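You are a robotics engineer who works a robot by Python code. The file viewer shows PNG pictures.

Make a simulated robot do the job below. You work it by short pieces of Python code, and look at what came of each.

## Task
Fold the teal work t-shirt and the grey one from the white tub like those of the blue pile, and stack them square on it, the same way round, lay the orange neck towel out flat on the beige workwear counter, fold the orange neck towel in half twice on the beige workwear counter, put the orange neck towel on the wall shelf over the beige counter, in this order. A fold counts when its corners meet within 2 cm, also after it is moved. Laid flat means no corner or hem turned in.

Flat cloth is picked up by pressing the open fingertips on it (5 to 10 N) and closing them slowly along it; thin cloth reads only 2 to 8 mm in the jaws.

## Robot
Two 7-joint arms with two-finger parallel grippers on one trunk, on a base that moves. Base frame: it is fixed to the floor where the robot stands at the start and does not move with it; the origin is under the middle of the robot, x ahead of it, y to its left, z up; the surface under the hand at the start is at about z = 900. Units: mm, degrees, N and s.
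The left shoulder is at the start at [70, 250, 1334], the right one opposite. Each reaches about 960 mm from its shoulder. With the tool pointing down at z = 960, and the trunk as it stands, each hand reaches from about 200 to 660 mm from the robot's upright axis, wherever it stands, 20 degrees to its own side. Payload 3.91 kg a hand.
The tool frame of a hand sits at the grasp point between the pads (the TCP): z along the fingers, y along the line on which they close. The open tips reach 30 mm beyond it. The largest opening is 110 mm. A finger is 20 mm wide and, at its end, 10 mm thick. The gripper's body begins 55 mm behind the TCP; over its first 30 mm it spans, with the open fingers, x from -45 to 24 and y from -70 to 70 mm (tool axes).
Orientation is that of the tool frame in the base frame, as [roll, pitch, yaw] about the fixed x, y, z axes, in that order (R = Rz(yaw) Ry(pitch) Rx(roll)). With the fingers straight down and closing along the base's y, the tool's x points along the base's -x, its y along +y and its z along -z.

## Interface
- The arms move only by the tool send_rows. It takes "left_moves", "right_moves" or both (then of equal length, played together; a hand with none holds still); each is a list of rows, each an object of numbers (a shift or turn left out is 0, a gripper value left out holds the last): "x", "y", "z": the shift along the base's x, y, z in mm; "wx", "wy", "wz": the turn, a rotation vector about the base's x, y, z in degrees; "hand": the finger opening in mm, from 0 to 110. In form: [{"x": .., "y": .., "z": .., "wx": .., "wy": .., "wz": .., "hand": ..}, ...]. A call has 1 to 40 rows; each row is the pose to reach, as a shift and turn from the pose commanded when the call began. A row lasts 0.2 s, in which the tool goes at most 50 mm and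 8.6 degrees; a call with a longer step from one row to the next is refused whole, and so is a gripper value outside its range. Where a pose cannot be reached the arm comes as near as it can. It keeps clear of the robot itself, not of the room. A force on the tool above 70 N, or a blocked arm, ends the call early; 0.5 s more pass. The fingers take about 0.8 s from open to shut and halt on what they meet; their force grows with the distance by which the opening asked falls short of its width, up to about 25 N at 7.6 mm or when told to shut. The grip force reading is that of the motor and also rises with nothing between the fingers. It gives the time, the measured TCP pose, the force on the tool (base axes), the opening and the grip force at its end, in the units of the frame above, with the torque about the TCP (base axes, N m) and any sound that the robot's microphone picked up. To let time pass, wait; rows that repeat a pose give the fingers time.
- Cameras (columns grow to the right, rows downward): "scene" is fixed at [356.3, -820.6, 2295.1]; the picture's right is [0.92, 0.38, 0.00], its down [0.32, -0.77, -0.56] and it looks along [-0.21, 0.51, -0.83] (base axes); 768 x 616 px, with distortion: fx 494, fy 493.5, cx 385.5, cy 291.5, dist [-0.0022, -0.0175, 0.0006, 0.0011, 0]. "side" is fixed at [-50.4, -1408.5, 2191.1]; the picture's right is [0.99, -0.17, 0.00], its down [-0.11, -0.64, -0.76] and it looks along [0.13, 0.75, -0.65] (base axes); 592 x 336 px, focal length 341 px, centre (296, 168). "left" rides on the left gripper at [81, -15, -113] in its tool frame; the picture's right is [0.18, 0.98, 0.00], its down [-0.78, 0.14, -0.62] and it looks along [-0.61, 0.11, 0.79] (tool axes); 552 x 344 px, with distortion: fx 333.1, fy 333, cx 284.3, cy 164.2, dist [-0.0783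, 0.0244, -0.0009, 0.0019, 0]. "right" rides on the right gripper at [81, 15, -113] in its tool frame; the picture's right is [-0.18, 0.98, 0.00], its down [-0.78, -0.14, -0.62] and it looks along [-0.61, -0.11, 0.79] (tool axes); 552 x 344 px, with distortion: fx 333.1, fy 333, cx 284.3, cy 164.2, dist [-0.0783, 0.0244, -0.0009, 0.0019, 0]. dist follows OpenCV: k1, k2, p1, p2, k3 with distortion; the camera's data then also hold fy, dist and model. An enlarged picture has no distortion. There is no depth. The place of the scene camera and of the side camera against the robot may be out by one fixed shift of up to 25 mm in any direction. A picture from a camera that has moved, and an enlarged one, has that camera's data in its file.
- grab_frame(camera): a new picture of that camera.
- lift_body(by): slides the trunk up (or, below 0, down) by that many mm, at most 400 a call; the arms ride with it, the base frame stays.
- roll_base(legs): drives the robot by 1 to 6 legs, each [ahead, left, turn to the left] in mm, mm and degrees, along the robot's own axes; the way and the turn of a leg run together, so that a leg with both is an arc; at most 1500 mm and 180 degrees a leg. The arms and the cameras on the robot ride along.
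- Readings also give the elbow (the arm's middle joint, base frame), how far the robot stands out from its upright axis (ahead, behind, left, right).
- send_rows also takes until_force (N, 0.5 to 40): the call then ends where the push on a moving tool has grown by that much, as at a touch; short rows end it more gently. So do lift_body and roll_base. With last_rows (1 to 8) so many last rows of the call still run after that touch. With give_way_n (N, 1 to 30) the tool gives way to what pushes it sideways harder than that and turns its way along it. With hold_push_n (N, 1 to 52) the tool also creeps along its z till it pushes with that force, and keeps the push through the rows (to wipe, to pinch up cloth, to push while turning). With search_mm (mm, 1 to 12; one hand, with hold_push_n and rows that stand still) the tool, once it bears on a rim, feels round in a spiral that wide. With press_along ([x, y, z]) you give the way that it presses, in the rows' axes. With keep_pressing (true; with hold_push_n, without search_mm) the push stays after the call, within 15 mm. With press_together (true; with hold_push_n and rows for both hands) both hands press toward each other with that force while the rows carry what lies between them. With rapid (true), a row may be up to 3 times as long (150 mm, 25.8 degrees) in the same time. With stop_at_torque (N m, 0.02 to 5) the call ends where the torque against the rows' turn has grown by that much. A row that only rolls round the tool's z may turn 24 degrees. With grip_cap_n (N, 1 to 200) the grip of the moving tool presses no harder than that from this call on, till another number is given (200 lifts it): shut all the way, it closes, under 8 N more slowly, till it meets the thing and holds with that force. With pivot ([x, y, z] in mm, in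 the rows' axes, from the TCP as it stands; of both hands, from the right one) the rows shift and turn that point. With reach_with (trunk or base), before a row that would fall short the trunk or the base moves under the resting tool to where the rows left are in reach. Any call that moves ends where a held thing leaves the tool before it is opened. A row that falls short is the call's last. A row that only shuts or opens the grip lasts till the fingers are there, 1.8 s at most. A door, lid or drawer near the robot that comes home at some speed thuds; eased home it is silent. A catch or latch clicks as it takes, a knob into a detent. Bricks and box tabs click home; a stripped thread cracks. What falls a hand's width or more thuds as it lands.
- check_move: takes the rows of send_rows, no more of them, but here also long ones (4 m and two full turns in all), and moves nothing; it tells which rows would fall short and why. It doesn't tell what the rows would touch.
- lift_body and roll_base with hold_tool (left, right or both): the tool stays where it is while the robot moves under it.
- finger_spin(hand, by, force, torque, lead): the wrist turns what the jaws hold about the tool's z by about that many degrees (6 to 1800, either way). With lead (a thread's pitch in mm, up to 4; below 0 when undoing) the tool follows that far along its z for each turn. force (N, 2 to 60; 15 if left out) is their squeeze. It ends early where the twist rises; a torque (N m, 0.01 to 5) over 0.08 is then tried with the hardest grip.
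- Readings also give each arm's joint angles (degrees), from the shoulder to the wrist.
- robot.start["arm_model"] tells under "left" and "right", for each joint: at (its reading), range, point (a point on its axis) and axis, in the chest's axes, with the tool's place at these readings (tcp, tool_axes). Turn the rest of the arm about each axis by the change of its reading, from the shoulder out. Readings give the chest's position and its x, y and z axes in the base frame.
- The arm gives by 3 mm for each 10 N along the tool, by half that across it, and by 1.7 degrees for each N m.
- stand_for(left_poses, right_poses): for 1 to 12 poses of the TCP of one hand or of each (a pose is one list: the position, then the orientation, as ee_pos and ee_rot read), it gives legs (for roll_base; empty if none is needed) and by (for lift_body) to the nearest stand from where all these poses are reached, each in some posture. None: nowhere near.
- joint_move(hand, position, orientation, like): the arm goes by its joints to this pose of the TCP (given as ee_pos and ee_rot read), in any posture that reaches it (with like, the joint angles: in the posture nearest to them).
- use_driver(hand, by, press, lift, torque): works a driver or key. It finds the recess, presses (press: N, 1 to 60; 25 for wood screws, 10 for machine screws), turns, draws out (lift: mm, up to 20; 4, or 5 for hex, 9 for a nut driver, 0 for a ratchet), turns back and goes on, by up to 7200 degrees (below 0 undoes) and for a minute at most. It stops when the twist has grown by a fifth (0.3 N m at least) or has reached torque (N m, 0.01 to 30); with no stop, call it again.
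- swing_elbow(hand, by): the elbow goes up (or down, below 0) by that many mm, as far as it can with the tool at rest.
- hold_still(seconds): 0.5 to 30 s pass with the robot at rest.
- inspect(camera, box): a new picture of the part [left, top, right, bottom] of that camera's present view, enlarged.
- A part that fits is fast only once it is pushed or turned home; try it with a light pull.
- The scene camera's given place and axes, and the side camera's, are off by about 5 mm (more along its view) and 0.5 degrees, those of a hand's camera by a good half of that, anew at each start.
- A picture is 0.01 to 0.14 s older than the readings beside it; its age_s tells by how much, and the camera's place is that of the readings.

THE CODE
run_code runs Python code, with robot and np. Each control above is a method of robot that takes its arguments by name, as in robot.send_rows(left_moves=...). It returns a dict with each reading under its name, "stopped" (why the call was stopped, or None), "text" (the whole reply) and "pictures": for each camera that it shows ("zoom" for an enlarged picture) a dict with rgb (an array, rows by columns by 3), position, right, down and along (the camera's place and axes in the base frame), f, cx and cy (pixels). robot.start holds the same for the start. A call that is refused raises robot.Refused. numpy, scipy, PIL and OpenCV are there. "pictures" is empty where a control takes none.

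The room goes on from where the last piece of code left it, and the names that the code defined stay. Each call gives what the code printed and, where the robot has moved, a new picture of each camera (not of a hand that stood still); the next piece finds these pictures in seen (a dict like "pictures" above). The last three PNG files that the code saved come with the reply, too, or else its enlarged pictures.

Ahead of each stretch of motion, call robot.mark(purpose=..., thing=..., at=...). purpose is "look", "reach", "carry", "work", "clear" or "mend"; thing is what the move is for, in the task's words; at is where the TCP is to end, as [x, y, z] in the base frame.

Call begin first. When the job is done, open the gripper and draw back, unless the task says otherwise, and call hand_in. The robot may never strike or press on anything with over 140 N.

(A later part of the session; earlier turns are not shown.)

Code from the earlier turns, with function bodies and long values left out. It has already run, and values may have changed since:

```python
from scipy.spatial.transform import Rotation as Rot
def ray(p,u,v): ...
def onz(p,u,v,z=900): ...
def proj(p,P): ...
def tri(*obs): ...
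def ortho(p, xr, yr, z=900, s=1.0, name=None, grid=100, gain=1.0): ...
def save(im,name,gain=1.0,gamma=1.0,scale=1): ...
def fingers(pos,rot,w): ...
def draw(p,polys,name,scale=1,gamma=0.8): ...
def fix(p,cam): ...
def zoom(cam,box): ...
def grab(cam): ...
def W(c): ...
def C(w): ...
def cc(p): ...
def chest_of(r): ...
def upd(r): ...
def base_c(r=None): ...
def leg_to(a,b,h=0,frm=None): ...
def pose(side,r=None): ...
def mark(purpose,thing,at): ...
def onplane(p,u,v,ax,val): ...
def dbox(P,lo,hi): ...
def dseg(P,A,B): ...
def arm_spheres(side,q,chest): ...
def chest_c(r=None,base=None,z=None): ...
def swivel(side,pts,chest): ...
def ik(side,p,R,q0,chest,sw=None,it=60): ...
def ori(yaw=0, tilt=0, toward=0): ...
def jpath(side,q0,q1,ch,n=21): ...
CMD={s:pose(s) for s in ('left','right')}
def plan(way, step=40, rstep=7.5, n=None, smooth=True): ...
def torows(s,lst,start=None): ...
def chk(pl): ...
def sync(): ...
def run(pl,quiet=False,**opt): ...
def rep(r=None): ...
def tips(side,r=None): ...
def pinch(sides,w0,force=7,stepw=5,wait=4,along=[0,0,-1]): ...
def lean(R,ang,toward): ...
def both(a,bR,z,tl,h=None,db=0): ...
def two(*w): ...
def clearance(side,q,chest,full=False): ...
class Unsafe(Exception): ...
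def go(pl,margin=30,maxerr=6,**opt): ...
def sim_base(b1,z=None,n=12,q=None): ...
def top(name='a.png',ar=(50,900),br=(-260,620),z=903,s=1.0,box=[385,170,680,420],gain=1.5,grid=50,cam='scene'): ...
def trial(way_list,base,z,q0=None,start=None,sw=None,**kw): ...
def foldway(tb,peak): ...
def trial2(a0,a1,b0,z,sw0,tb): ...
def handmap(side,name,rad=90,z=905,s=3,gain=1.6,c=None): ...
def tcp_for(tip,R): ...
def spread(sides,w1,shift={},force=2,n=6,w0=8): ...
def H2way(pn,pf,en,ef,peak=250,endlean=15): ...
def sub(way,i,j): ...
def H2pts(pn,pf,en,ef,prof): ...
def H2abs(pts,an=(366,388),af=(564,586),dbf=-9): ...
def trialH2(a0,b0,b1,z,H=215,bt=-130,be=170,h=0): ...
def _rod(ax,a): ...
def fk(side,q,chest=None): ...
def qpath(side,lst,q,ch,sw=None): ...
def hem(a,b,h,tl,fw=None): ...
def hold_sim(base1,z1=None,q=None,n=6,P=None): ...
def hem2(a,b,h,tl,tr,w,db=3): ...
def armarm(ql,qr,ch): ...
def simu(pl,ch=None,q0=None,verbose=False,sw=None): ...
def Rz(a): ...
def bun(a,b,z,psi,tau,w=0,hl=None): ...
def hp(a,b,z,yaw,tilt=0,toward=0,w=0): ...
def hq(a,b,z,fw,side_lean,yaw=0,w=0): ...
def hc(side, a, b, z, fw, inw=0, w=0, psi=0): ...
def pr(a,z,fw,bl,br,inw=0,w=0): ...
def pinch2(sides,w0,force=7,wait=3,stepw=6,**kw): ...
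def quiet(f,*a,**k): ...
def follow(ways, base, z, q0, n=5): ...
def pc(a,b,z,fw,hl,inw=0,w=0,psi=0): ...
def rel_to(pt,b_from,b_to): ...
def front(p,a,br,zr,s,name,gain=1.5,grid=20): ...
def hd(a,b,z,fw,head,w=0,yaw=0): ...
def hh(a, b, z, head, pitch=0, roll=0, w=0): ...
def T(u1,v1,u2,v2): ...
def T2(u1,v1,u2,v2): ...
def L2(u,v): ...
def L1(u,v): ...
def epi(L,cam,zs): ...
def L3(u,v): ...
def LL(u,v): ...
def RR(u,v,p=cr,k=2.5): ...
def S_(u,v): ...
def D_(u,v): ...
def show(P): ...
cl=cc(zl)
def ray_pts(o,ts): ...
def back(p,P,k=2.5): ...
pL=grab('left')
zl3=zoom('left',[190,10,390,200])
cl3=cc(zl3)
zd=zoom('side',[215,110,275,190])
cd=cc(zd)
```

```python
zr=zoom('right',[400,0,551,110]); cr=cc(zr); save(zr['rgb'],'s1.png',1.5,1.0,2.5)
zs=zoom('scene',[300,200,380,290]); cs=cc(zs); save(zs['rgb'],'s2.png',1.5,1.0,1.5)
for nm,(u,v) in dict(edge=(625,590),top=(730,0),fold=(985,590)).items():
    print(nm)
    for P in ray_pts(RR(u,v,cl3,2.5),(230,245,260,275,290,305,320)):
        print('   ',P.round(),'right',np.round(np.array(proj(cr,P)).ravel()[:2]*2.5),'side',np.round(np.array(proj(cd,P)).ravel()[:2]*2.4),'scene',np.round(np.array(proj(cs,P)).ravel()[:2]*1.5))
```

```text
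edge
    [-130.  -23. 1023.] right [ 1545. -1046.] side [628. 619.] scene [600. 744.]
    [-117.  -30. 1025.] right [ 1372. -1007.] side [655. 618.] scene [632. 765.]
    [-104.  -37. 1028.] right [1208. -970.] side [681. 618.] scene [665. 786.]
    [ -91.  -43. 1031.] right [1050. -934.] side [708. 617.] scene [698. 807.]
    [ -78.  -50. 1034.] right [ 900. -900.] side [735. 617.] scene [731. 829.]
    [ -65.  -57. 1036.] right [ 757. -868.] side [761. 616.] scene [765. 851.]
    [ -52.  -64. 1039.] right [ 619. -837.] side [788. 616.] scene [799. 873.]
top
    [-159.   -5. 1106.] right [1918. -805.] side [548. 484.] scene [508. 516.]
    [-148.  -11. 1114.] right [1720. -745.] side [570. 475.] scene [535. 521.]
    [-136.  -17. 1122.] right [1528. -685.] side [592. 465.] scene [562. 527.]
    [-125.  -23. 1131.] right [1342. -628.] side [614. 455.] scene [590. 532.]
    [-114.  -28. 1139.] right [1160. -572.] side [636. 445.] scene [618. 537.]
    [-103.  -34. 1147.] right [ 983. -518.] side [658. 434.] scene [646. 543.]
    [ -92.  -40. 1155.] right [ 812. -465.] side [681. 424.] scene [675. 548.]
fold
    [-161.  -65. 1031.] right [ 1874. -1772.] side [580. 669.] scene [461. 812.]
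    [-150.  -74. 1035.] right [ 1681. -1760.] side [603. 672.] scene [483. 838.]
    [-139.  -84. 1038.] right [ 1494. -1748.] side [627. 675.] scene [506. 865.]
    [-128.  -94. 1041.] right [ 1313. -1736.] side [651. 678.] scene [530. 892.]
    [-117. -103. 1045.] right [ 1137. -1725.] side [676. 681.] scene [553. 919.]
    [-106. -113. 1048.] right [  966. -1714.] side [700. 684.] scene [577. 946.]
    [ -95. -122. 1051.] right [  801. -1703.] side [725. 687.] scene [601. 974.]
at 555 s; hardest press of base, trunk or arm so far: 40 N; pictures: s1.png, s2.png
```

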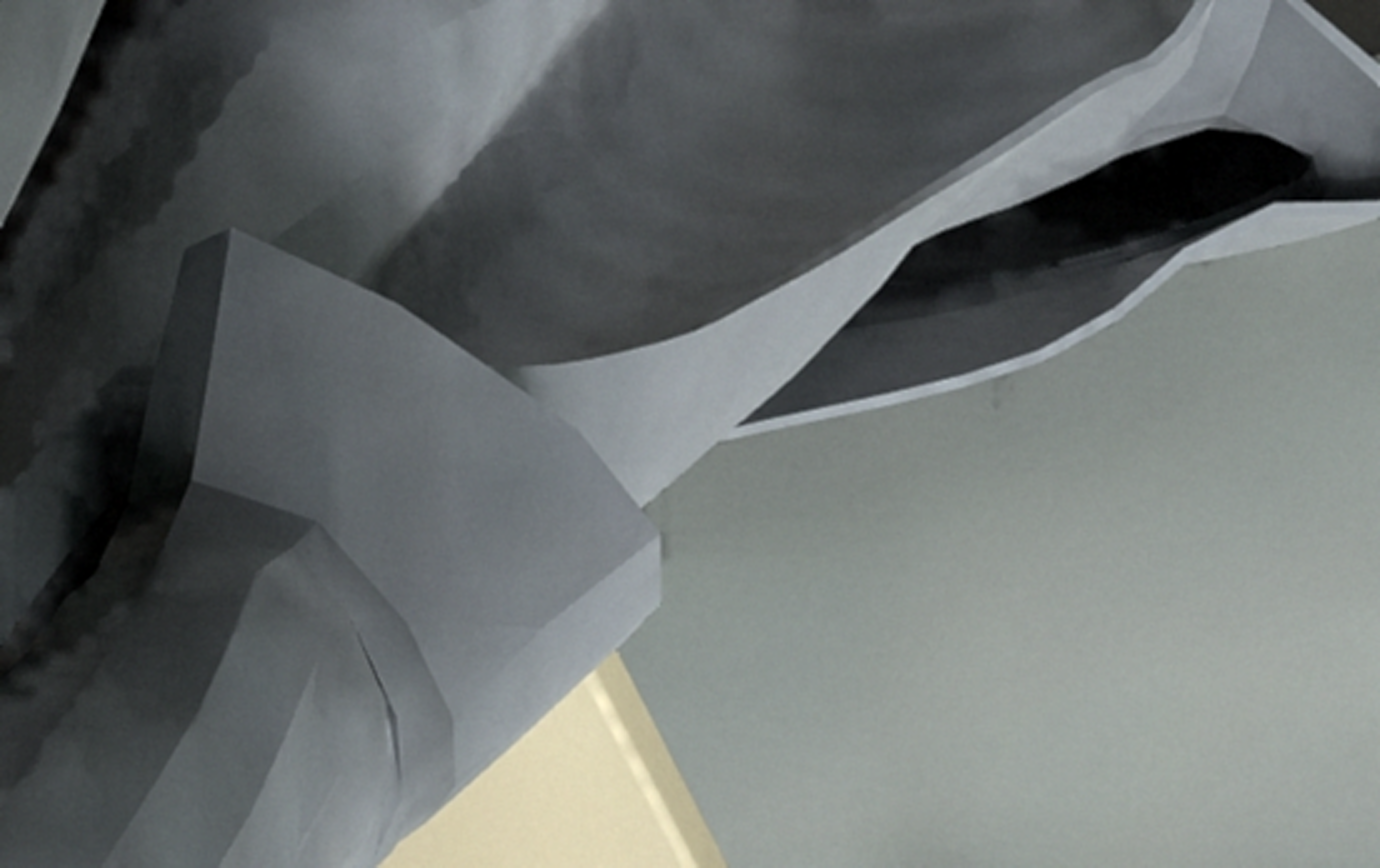

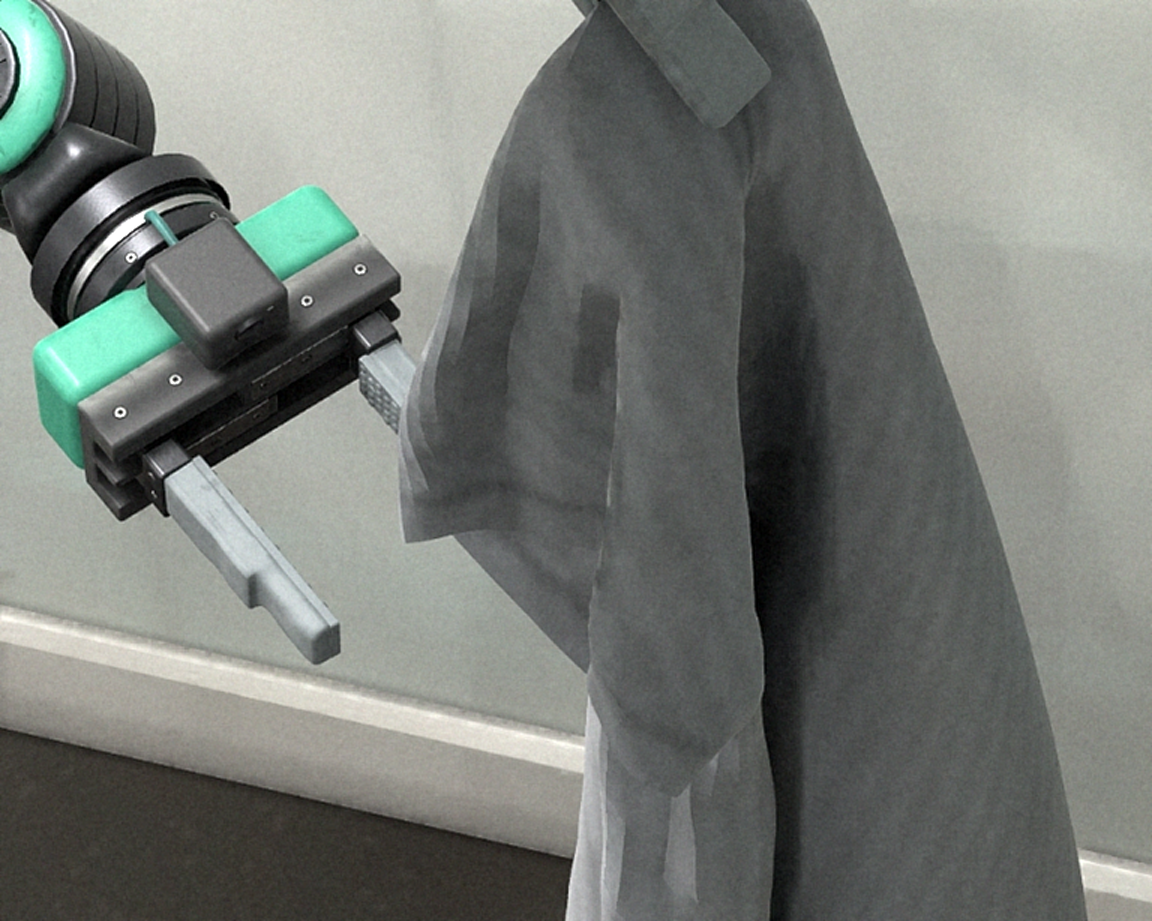

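```python
w={'left':[hh(-185,-10,1105,-15,10,0,50)]}
out=trial([w,{'left':[hh(-95,-35,1100,-15,8,0,50),hh(-70,-47,1030,-15,8,0,50)]}],base_c(),1490)
go(plan(w,step=25))
pL=grab('left'); cL4=cc(pL); save(np.ascontiguousarray(pL['rgb'][::-1,::-1]),'s1.png',1.5,0.9,2.2)
zl4=zoom('left',[190,0,390,210]); cl4=cc(zl4); save(np.ascontiguousarray(zl4['rgb'][::-1,::-1]),'s2.png',1.5,1.0,2.5)
```

```text
sim left 3 rows; clear (357, 'lwall', 0, 2) err 0 q [-15, -22, -4, 110, 29, -24, -51] elb [-764.   29. 1126.] sw -33
 sim left 5 rows; clear (266, 'counter', 17, 4) err 0 q [4, -14, -8, 80, 37, -6, -50] elb [-642.   78. 1105.] sw -19
 sim left 3 rows; clear (359, 'lwall', 0, 2) err 0 q [-15, -21, -4, 111, 29, -24, -51] elb [-764.   29. 1126.] sw -33
t 557.1 stopped: None | base [-755.9  -73.2   -0.1] chest z 1489.8
  left tcp [-213.9   -2.5 1110.3] z [0.95, -0.26, -0.18] y [0.26, 0.97, -0.0] F [-0.7  0.1  1.4] w 50.0 g 0.1 elb [-757.  128. 1099.] q [-13, -6, -16, 112, -2, -20, -8] sw -14 clr 358 lwall
  right tcp [ -72.   -61.8 1398.9] z [0.6, -0.11, -0.79] y [-0.67, 0.47, -0.57] F [-0.5 -0.2 -1.3] w 3.7 g 24.9 elb [-296. -371. 1416.] q [78, 9, -65, 90, 38, -105, 3] sw 65 clr 440 shelf
  extra {'hardest press of base, trunk or arm so far': '40 N', 'stops so far': 1}
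at 559 s; hardest press of base, trunk or arm so far: 40 N; pictures: scene, left, side, s1.png, s2.png
```

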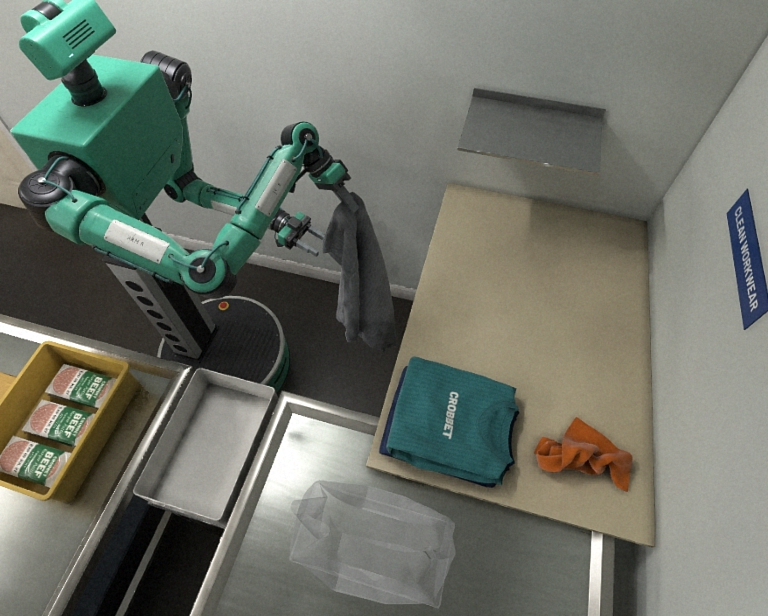

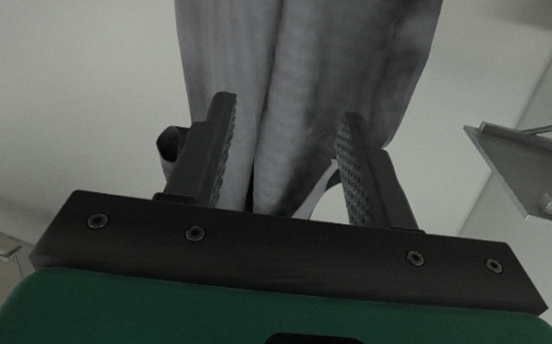

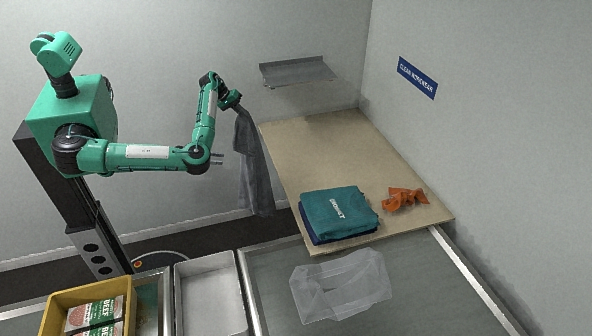

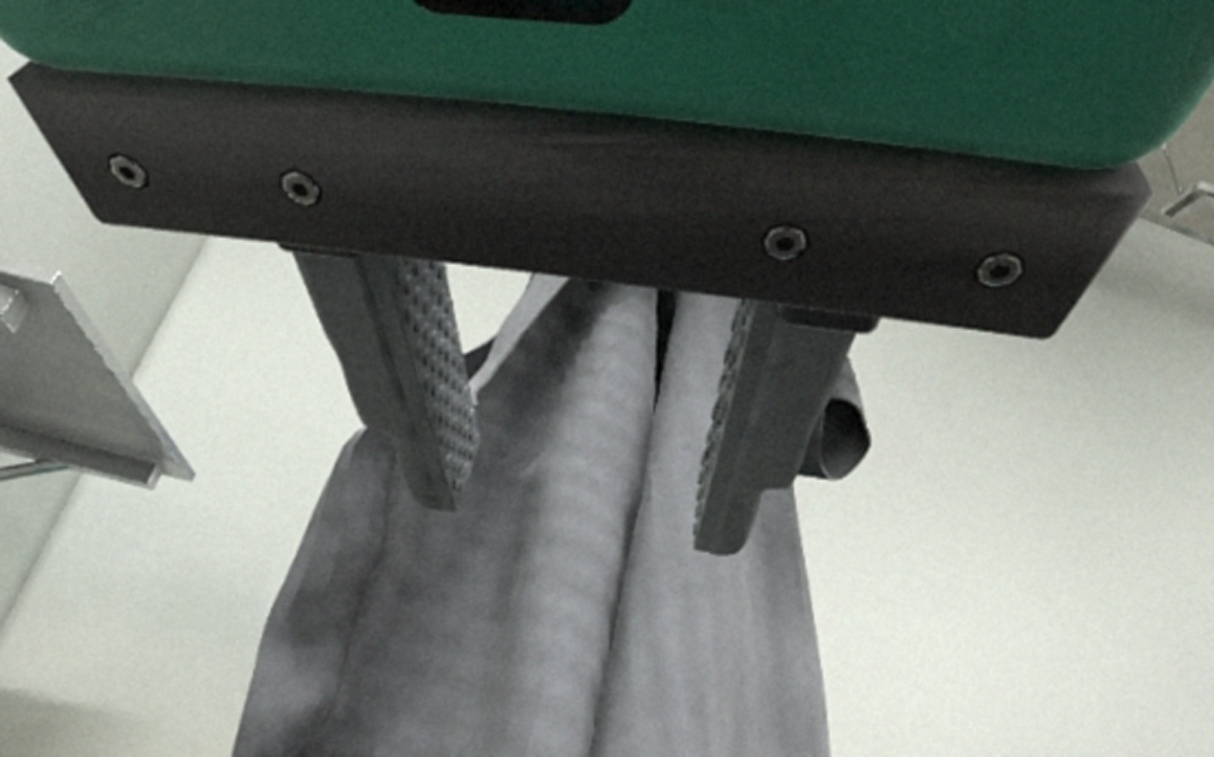

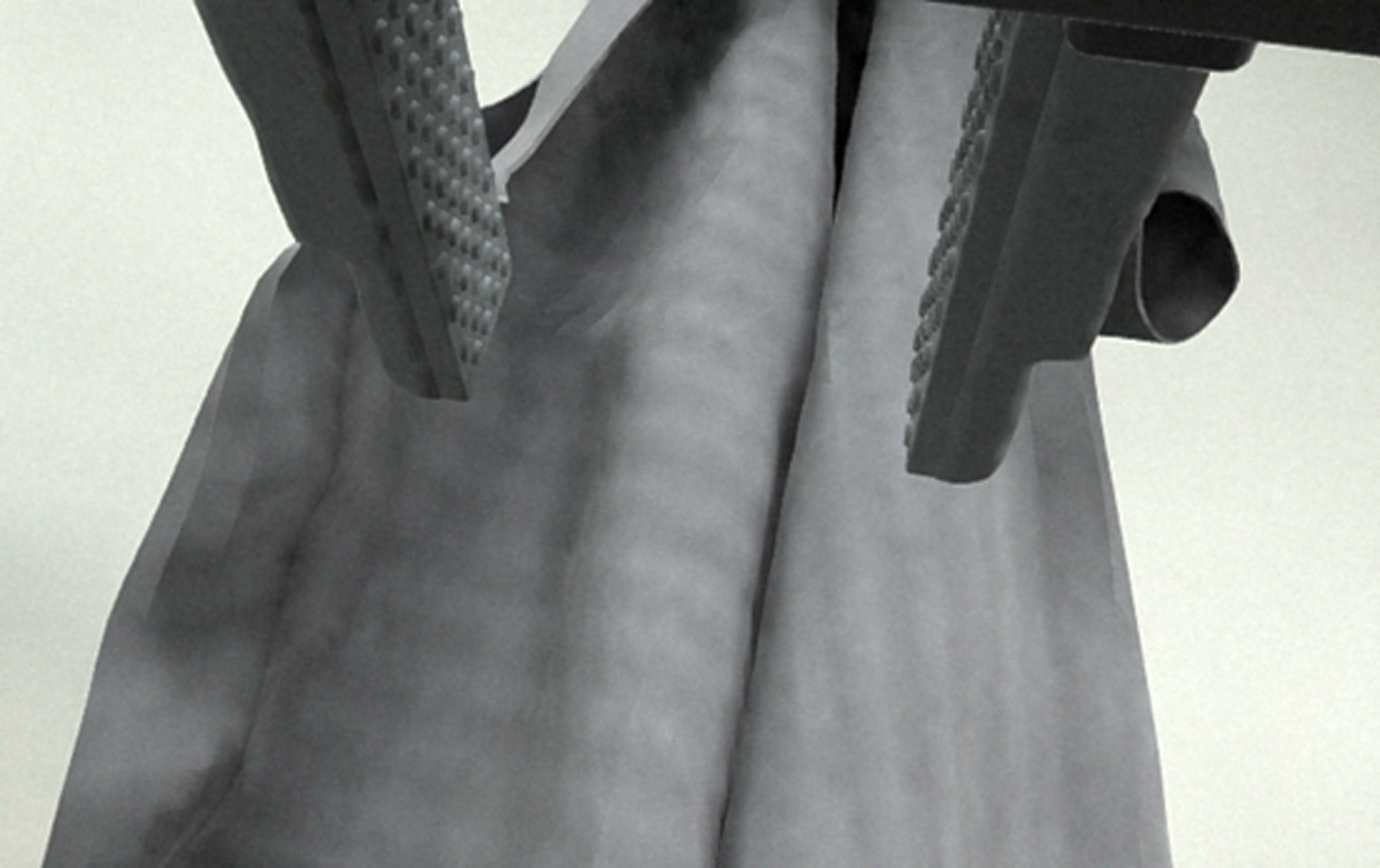

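```python
print('facet',tri(RR(830,383,cl4),RR(758,57,cl3)))
print('crease',tri(RR(243,765,cl4),RR(205,320,cl3)))
print('crease2',tri(RR(165,862,cl4),RR(90,435,cl3)))
# groove line: match by lines
g3=np.array([(730,0),(705,130),(680,300),(655,460),(628,580),(600,700),(580,860)],float)
g4=np.array([(834,220),(822,320),(795,430),(762,590),(742,720),(720,860)],float)
for u,v in g4:
    best=None
    for t in np.arange(180,360,1.):
        P=ray_pts(RR(u,v,cl4),[t])[0]; uv=back(cl3,P)
        e=abs(np.interp(uv[1],g3[:,1],g3[:,0])-uv[0]) if uv[1]>-5 else 999
        if best is None or e<best[0]: best=(round(e,1),t,P.round(),uv)
    print((u,v),best)
print(cl3['position'],cl4['position'])
```

```text
facet (array([ -93.3,  -48.9, 1143.4]), [1.106084810673081, 1.1060848106729864])
crease (array([ -78.1,   38.4, 1055.6]), [0.23208800289244944, 0.23208800289259313])
crease2 (array([ -55.6,   47.2, 1037.5]), [1.1218007570775177, 1.121800757077495])
(np.float64(834.0), np.float64(220.0)) (999, np.float64(180.0), array([-183.,  -23., 1131.]), array([ 936., -148.]))
(np.float64(822.0), np.float64(320.0)) (np.float64(0.0), np.float64(306.0), array([ -65.,  -53., 1168.]), array([725.,  26.]))
(np.float64(795.0), np.float64(430.0)) (np.float64(0.3), np.float64(286.0), array([ -74.,  -49., 1138.]), array([708., 113.]))
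(np.float64(762.0), np.float64(590.0)) (np.float64(0.0), np.float64(265.0), array([ -86.,  -44., 1102.]), array([689., 239.]))
(np.float64(742.0), np.float64(720.0)) (np.float64(0.4), np.float64(257.0), array([ -90.,  -43., 1078.]), array([673., 342.]))
(np.float64(720.0), np.float64(860.0)) (np.float64(0.2), np.float64(252.0), array([ -93.,  -43., 1056.]), array([656., 452.]))
[-330.4   82.   980.4] [-338.2   16.5 1050. ]
at 559 s; hardest press of base, trunk or arm so far: 40 N; pictures: none, as the robot has not moved
```

```python
P,R=CMD['right'][0],CMD['right'][1]
R2=R@Rot.from_euler('z',55,degrees=True).as_matrix()
w=two((hh(-165,55,1035,-25,10,0,50),(P,R2,0)))
show((P,R2))
go(plan(w,step=14,rstep=4))
r=upd(robot.hold_still(seconds=1.5))
pL=grab('left'); cL5=cc(pL); save(np.ascontiguousarray(pL['rgb'][::-1,::-1]),'s1.png',1.5,0.9,2.2)
zl5=zoom('left',[190,0,390,210]); cl5=cc(zl5); save(np.ascontiguousarray(zl5['rgb'][::-1,::-1]),'s2.png',1.5,1.0,2.5)
zd=zoom('side',[215,110,275,190]); cd=cc(zd); save(zd['rgb'],'s3.png',1.4,1.0,2.4)
```

```text
[ -72.  -62. 1399.] x [-0.8 -0.1 -0.6] y [-0.   1.  -0.2] z [ 0.6 -0.1 -0.8]
 sim left 14 rows; clear (234, 'lwall', 7, 13) err 0 q [-5, 19, -23, 100, 17, -8, -2] elb [-698.  296. 1108.] sw 25
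 sim right 14 rows; clear (418, 'shelf', 17, 13) err 0 q [70, 4, -54, 89, 25, -110, 48] elb [-307. -337. 1361.] sw 51
t 562.7 stopped: None | base [-755.9  -73.2   -0.1] chest z 1489.5
  left tcp [-191.8   67.3 1039.7] z [0.89, -0.42, -0.17] y [0.42, 0.91, -0.0] F [-0.4 -0.1  0.8] w 50.0 g 0.1 elb [-702.  298. 1109.] q [-5, 19, -23, 100, 16, -7, -1] sw 25 clr 232 lwall
  right tcp [ -72.9  -62.3 1399.3] z [0.6, -0.11, -0.79] y [-0.03, 0.99, -0.16] F [-0.5 -0.  -0.4] w 3.7 g 24.7 elb [-307. -339. 1362.] q [70, 4, -54, 90, 25, -111, 49] sw 51 clr 420 steel
  extra {'hardest press of base, trunk or arm so far': '40 N', 'stops so far': 1}
at 565 s; hardest press of base, trunk or arm so far: 40 N; pictures: scene, right, left, side, s1.png, s2.png, s3.png
```

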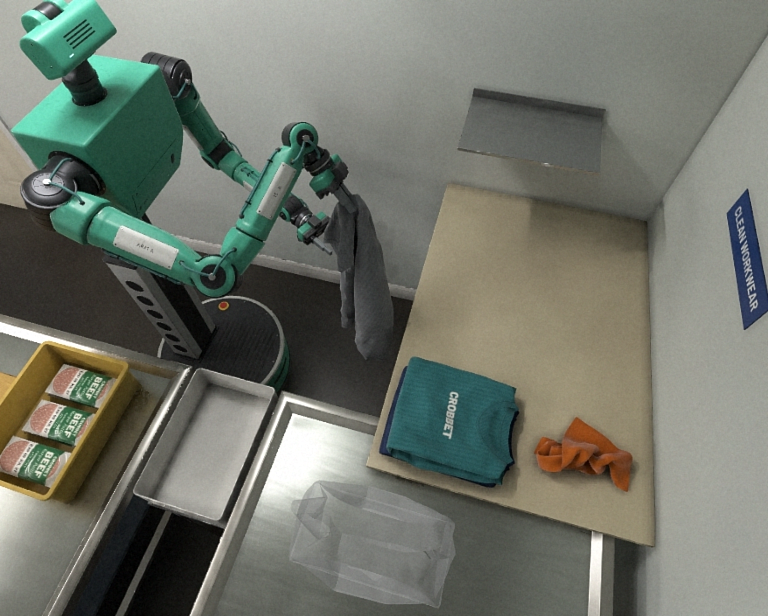

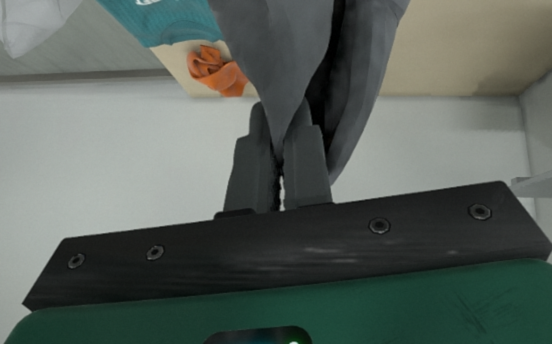

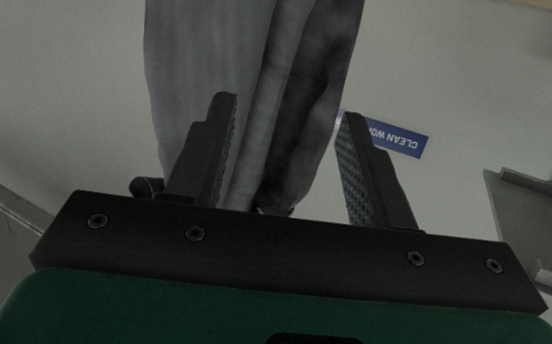

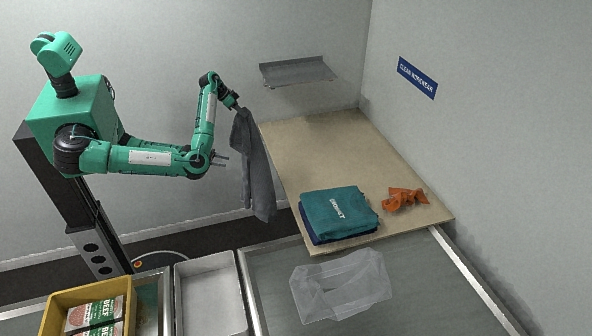

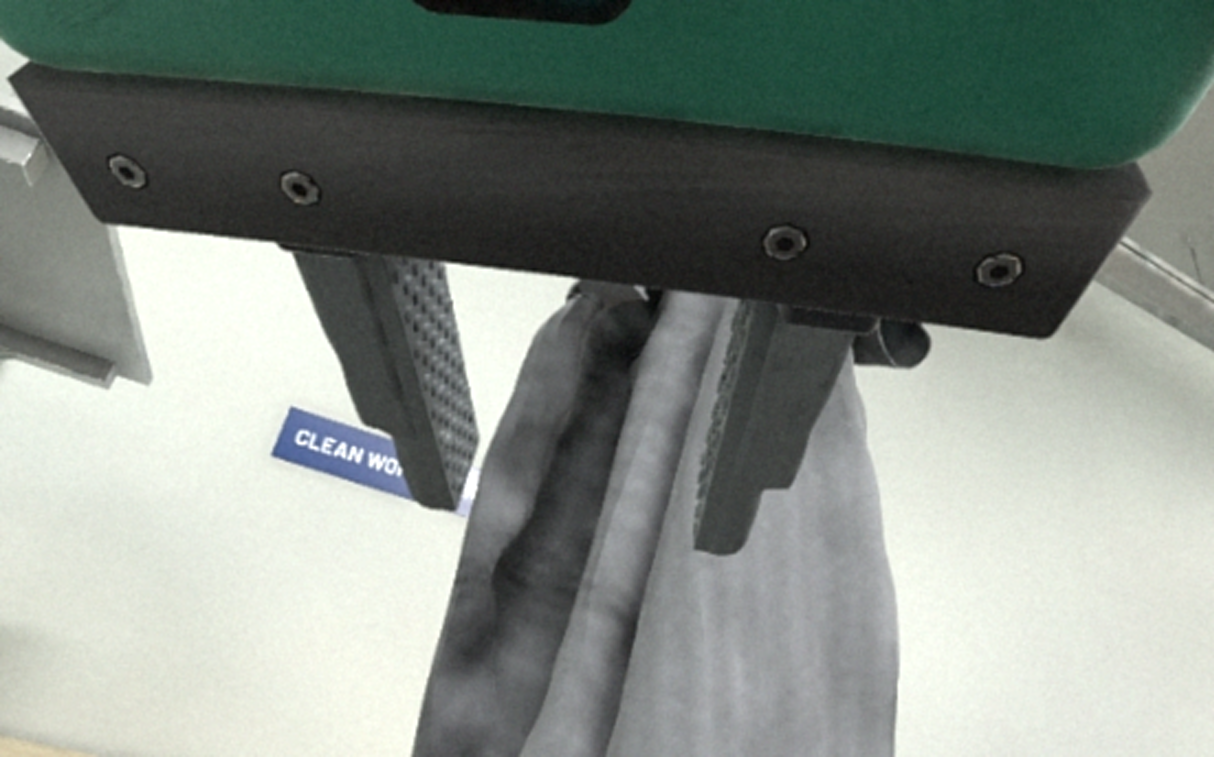

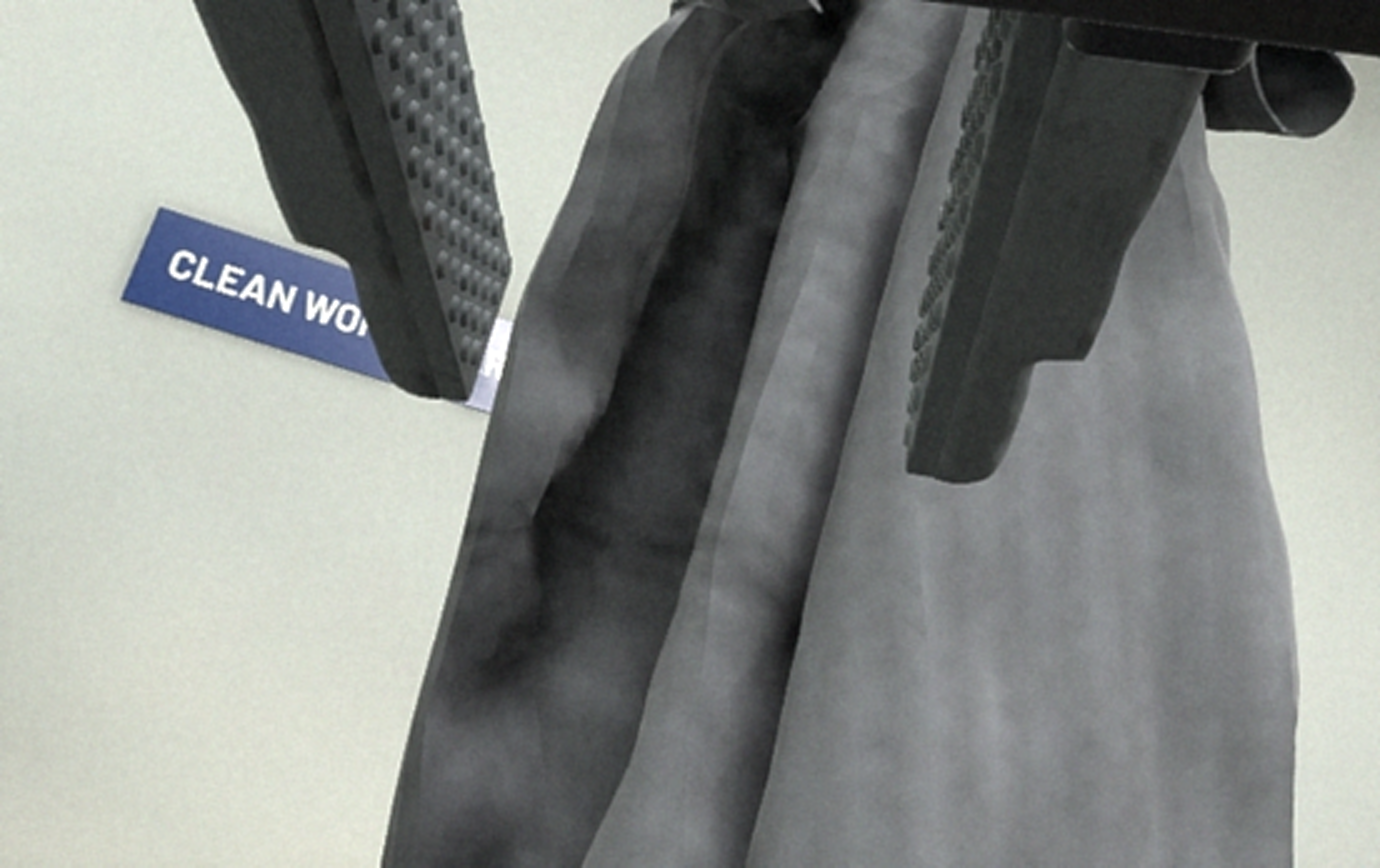

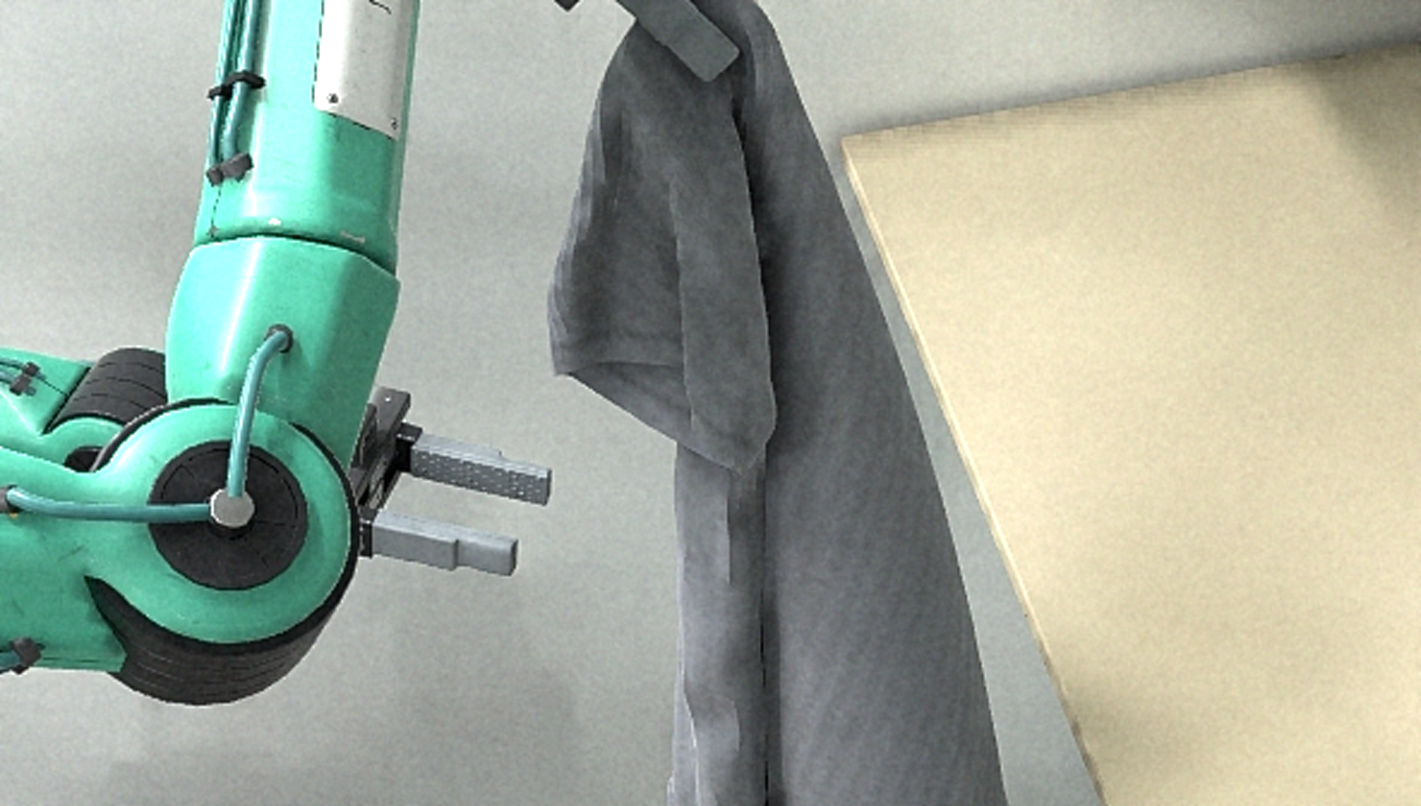

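```python
for P in ray_pts(RR(750,575,cl5),(240,260,280,300,320)): print(P.round(), 'side',np.round(np.array(proj(cd,P)).ravel()[:2]*2.4))
hd_=-25; d=np.array([np.cos(np.radians(hd_)),np.sin(np.radians(hd_))])
Pe=ray_pts(RR(750,575,cl5),[280])[0]
p1=Pe[:2]-d*60
print(p1,Pe)
go(plan({'left':[hh(p1[0],p1[1],Pe[2]+8,hd_,6,0,44)]},step=20))
pL=grab('left'); cL6=cc(pL); save(np.ascontiguousarray(pL['rgb'][::-1,::-1]),'s1.png',1.6,0.9,2.2)
zl6=zoom('left',[190,0,390,210]); cl6=cc(zl6); save(np.ascontiguousarray(zl6['rgb'][::-1,::-1]),'s2.png',1.7,1.0,2.5)
```

```text
[ -95.   17. 1029.] side [681. 551.]
[ -77.    9. 1033.] side [716. 547.]
[ -59.    1. 1037.] side [752. 544.]
[ -41.   -6. 1041.] side [787. 540.]
[ -23.  -14. 1046.] side [823. 537.]
[-112.9   26.7] [ -58.5    1.4 1037.3]
 sim left 3 rows; clear (242, 'lwall', 7, 0) err 0 q [3, 15, -25, 92, 16, -4, -2] elb [-648.  270. 1102.] sw 22
t 566.6 stopped: None | base [-755.9  -73.2   -0.1] chest z 1489.5
  left tcp [-139.9   39.4 1047.8] z [0.9, -0.42, -0.1] y [0.43, 0.9, -0.0] F [-0.8 -0.1  1.3] w 44.0 g 0.0 elb [-650.  271. 1103.] q [2, 15, -25, 92, 16, -4, -1] sw 22 clr 258 lwall
  right tcp [ -73.   -62.6 1399.4] z [0.6, -0.11, -0.79] y [-0.03, 0.99, -0.16] F [-0.3  0.  -0.5] w 3.7 g 25.7 elb [-307. -339. 1362.] q [70, 4, -54, 90, 25, -111, 49] sw 51 clr 419 steel
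  extra {'hardest press of base, trunk or arm so far': '40 N', 'stops so far': 1}
at 567 s; hardest press of base, trunk or arm so far: 40 N; pictures: scene, left, side, s1.png, s2.png
```

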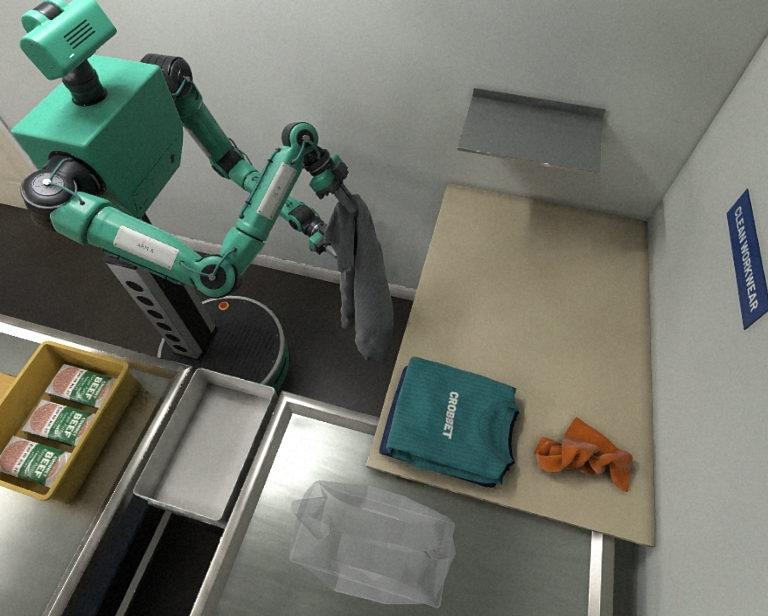

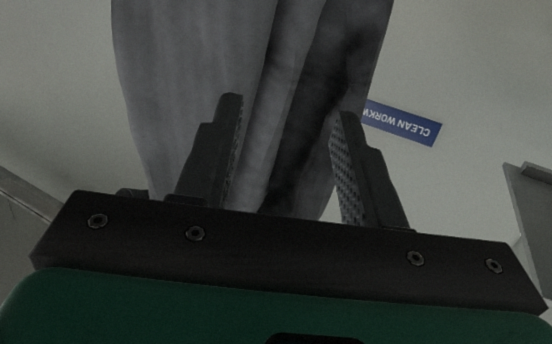

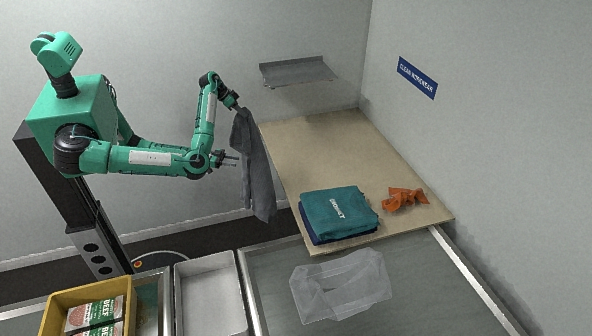

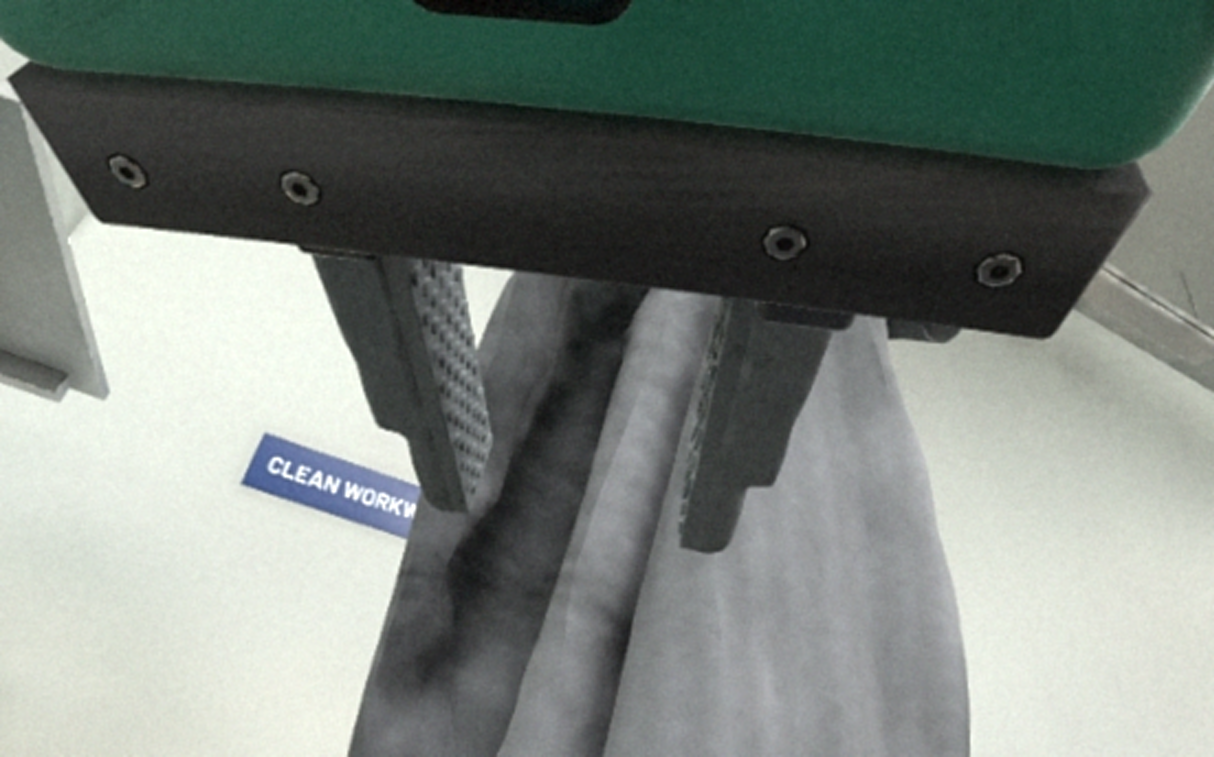

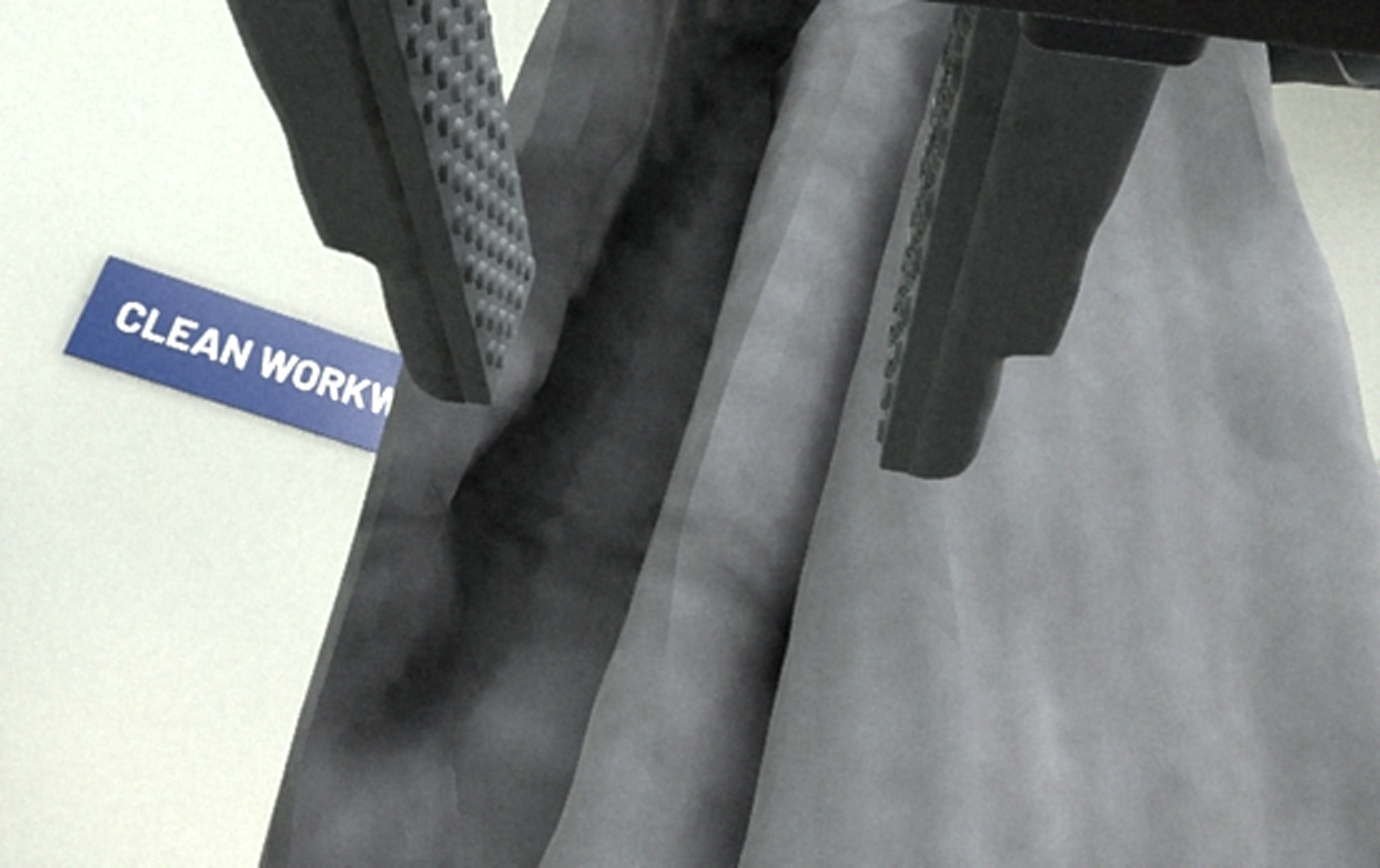

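```python
Rl=CMD['left'][1]; tp=tips('left')
def tf(P): return (Rl.T@(P-tp)).round()
for nm,(a,b) in dict(ridge=((750,572),(722,568)),dim=((795,610),(778,620)),facet=((812,243),(812,178)),notch=((808,120),(783,68)),crease=((533,522),(452,505)),foldpt=((920,505),(940,505)),fold2=((992,690),(1040,730)),foldsil=((1272,520),(1368,450))).items():
    P,e=tri(RR(*a,cl5),RR(*b,cl6)); print(nm,P.round(),round(e[0],1),'tool',tf(P))
zz=zoom('left',[240,35,310,115]); save(np.ascontiguousarray(zz['rgb'][::-1,::-1]),'s1.png',2.4,0.8,2.5)
```

```text
ridge [ -66.    4. 1036.] 0.6 tool [ 3. -1. 53.]
dim [ -64.   -7. 1032.] 0.5 tool [  7. -10.  59.]
facet [ -62.   -0. 1111.] 1.6 tool [-72.  -3.  50.]
notch [ -15.  -11. 1171.] 0.9 tool [-136.    7.   91.]
crease [ -36.   41. 1042.] 1.0 tool [-4. 46. 63.]
foldpt [ -51.  -40. 1064.] 1.1 tool [-28. -35.  82.]
fold2 [ -90.  -37. 1022.] 0.9 tool [ 18. -48.  50.]
foldsil [-140.  -51. 1051.] 2.7 tool [ -7. -82.   8.]
at 567 s; hardest press of base, trunk or arm so far: 40 N; pictures: s1.png
```

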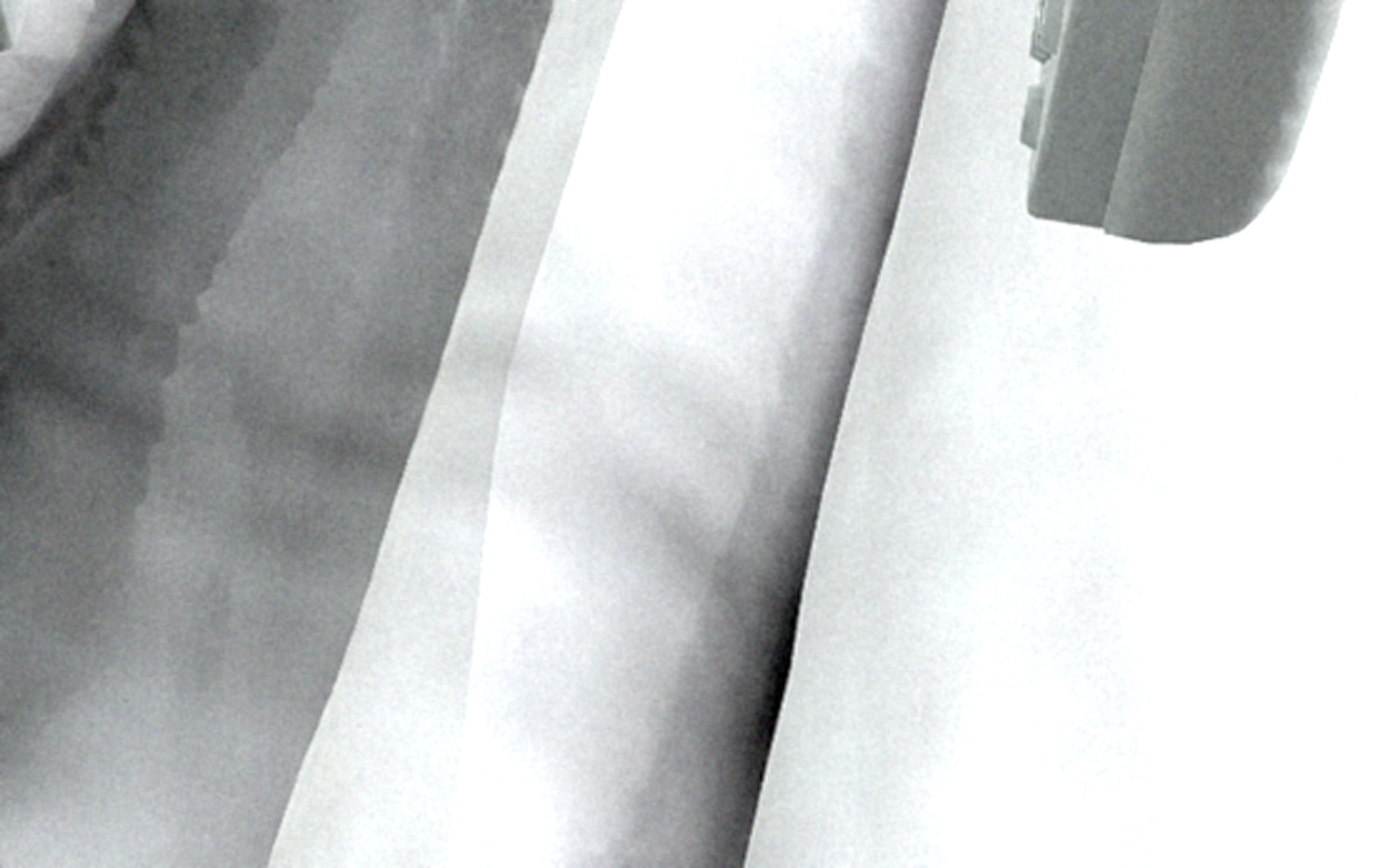

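```python
def TT(x,y,z,w,pitch=6,hd=-25):
    p=tp+Rl@np.array([x,y,z]); return hh(p[0],p[1],p[2],hd,pitch,0,w)
go(plan({'left':[TT(3,7,50,44),TT(4,4,66,44),TT(4,-7,76,50)]},step=11))
pL=grab('left'); cL7=cc(pL); save(np.ascontiguousarray(pL['rgb'][::-1,::-1]),'s1.png',1.9,0.9,2.2)
zl7=zoom('left',[200,20,370,190]); cl7=cc(zl7); save(np.ascontiguousarray(zl7['rgb'][::-1,::-1]),'s2.png',1.9,1.0,2.5)
```

```text
sim left 8 rows; clear (237, 'counter', 17, 7) err 0 q [13, 9, -28, 78, 16, -1, -2] elb [-581.  231. 1107.] sw 20
t 568.8 stopped: None | base [-755.9  -73.2   -0.1] chest z 1489.4
  left tcp [ -74.7    0.7 1036.2] z [0.9, -0.42, -0.1] y [0.42, 0.91, 0.0] F [-0.6 -0.   0.7] w 50.0 g 0.0 elb [-586.  228. 1106.] q [12, 9, -27, 79, 15, -1, -2] sw 19 clr 241 counter
  right tcp [ -73.   -62.8 1399.8] z [0.6, -0.11, -0.79] y [-0.03, 0.99, -0.16] F [-0.4  0.  -0.8] w 3.7 g 24.7 elb [-307. -339. 1362.] q [70, 4, -54, 90, 25, -111, 49] sw 51 clr 419 steel
  extra {'hardest press of base, trunk or arm so far': '40 N', 'stops so far': 1}
at 570 s; hardest press of base, trunk or arm so far: 40 N; pictures: scene, left, side, s1.png, s2.png
```

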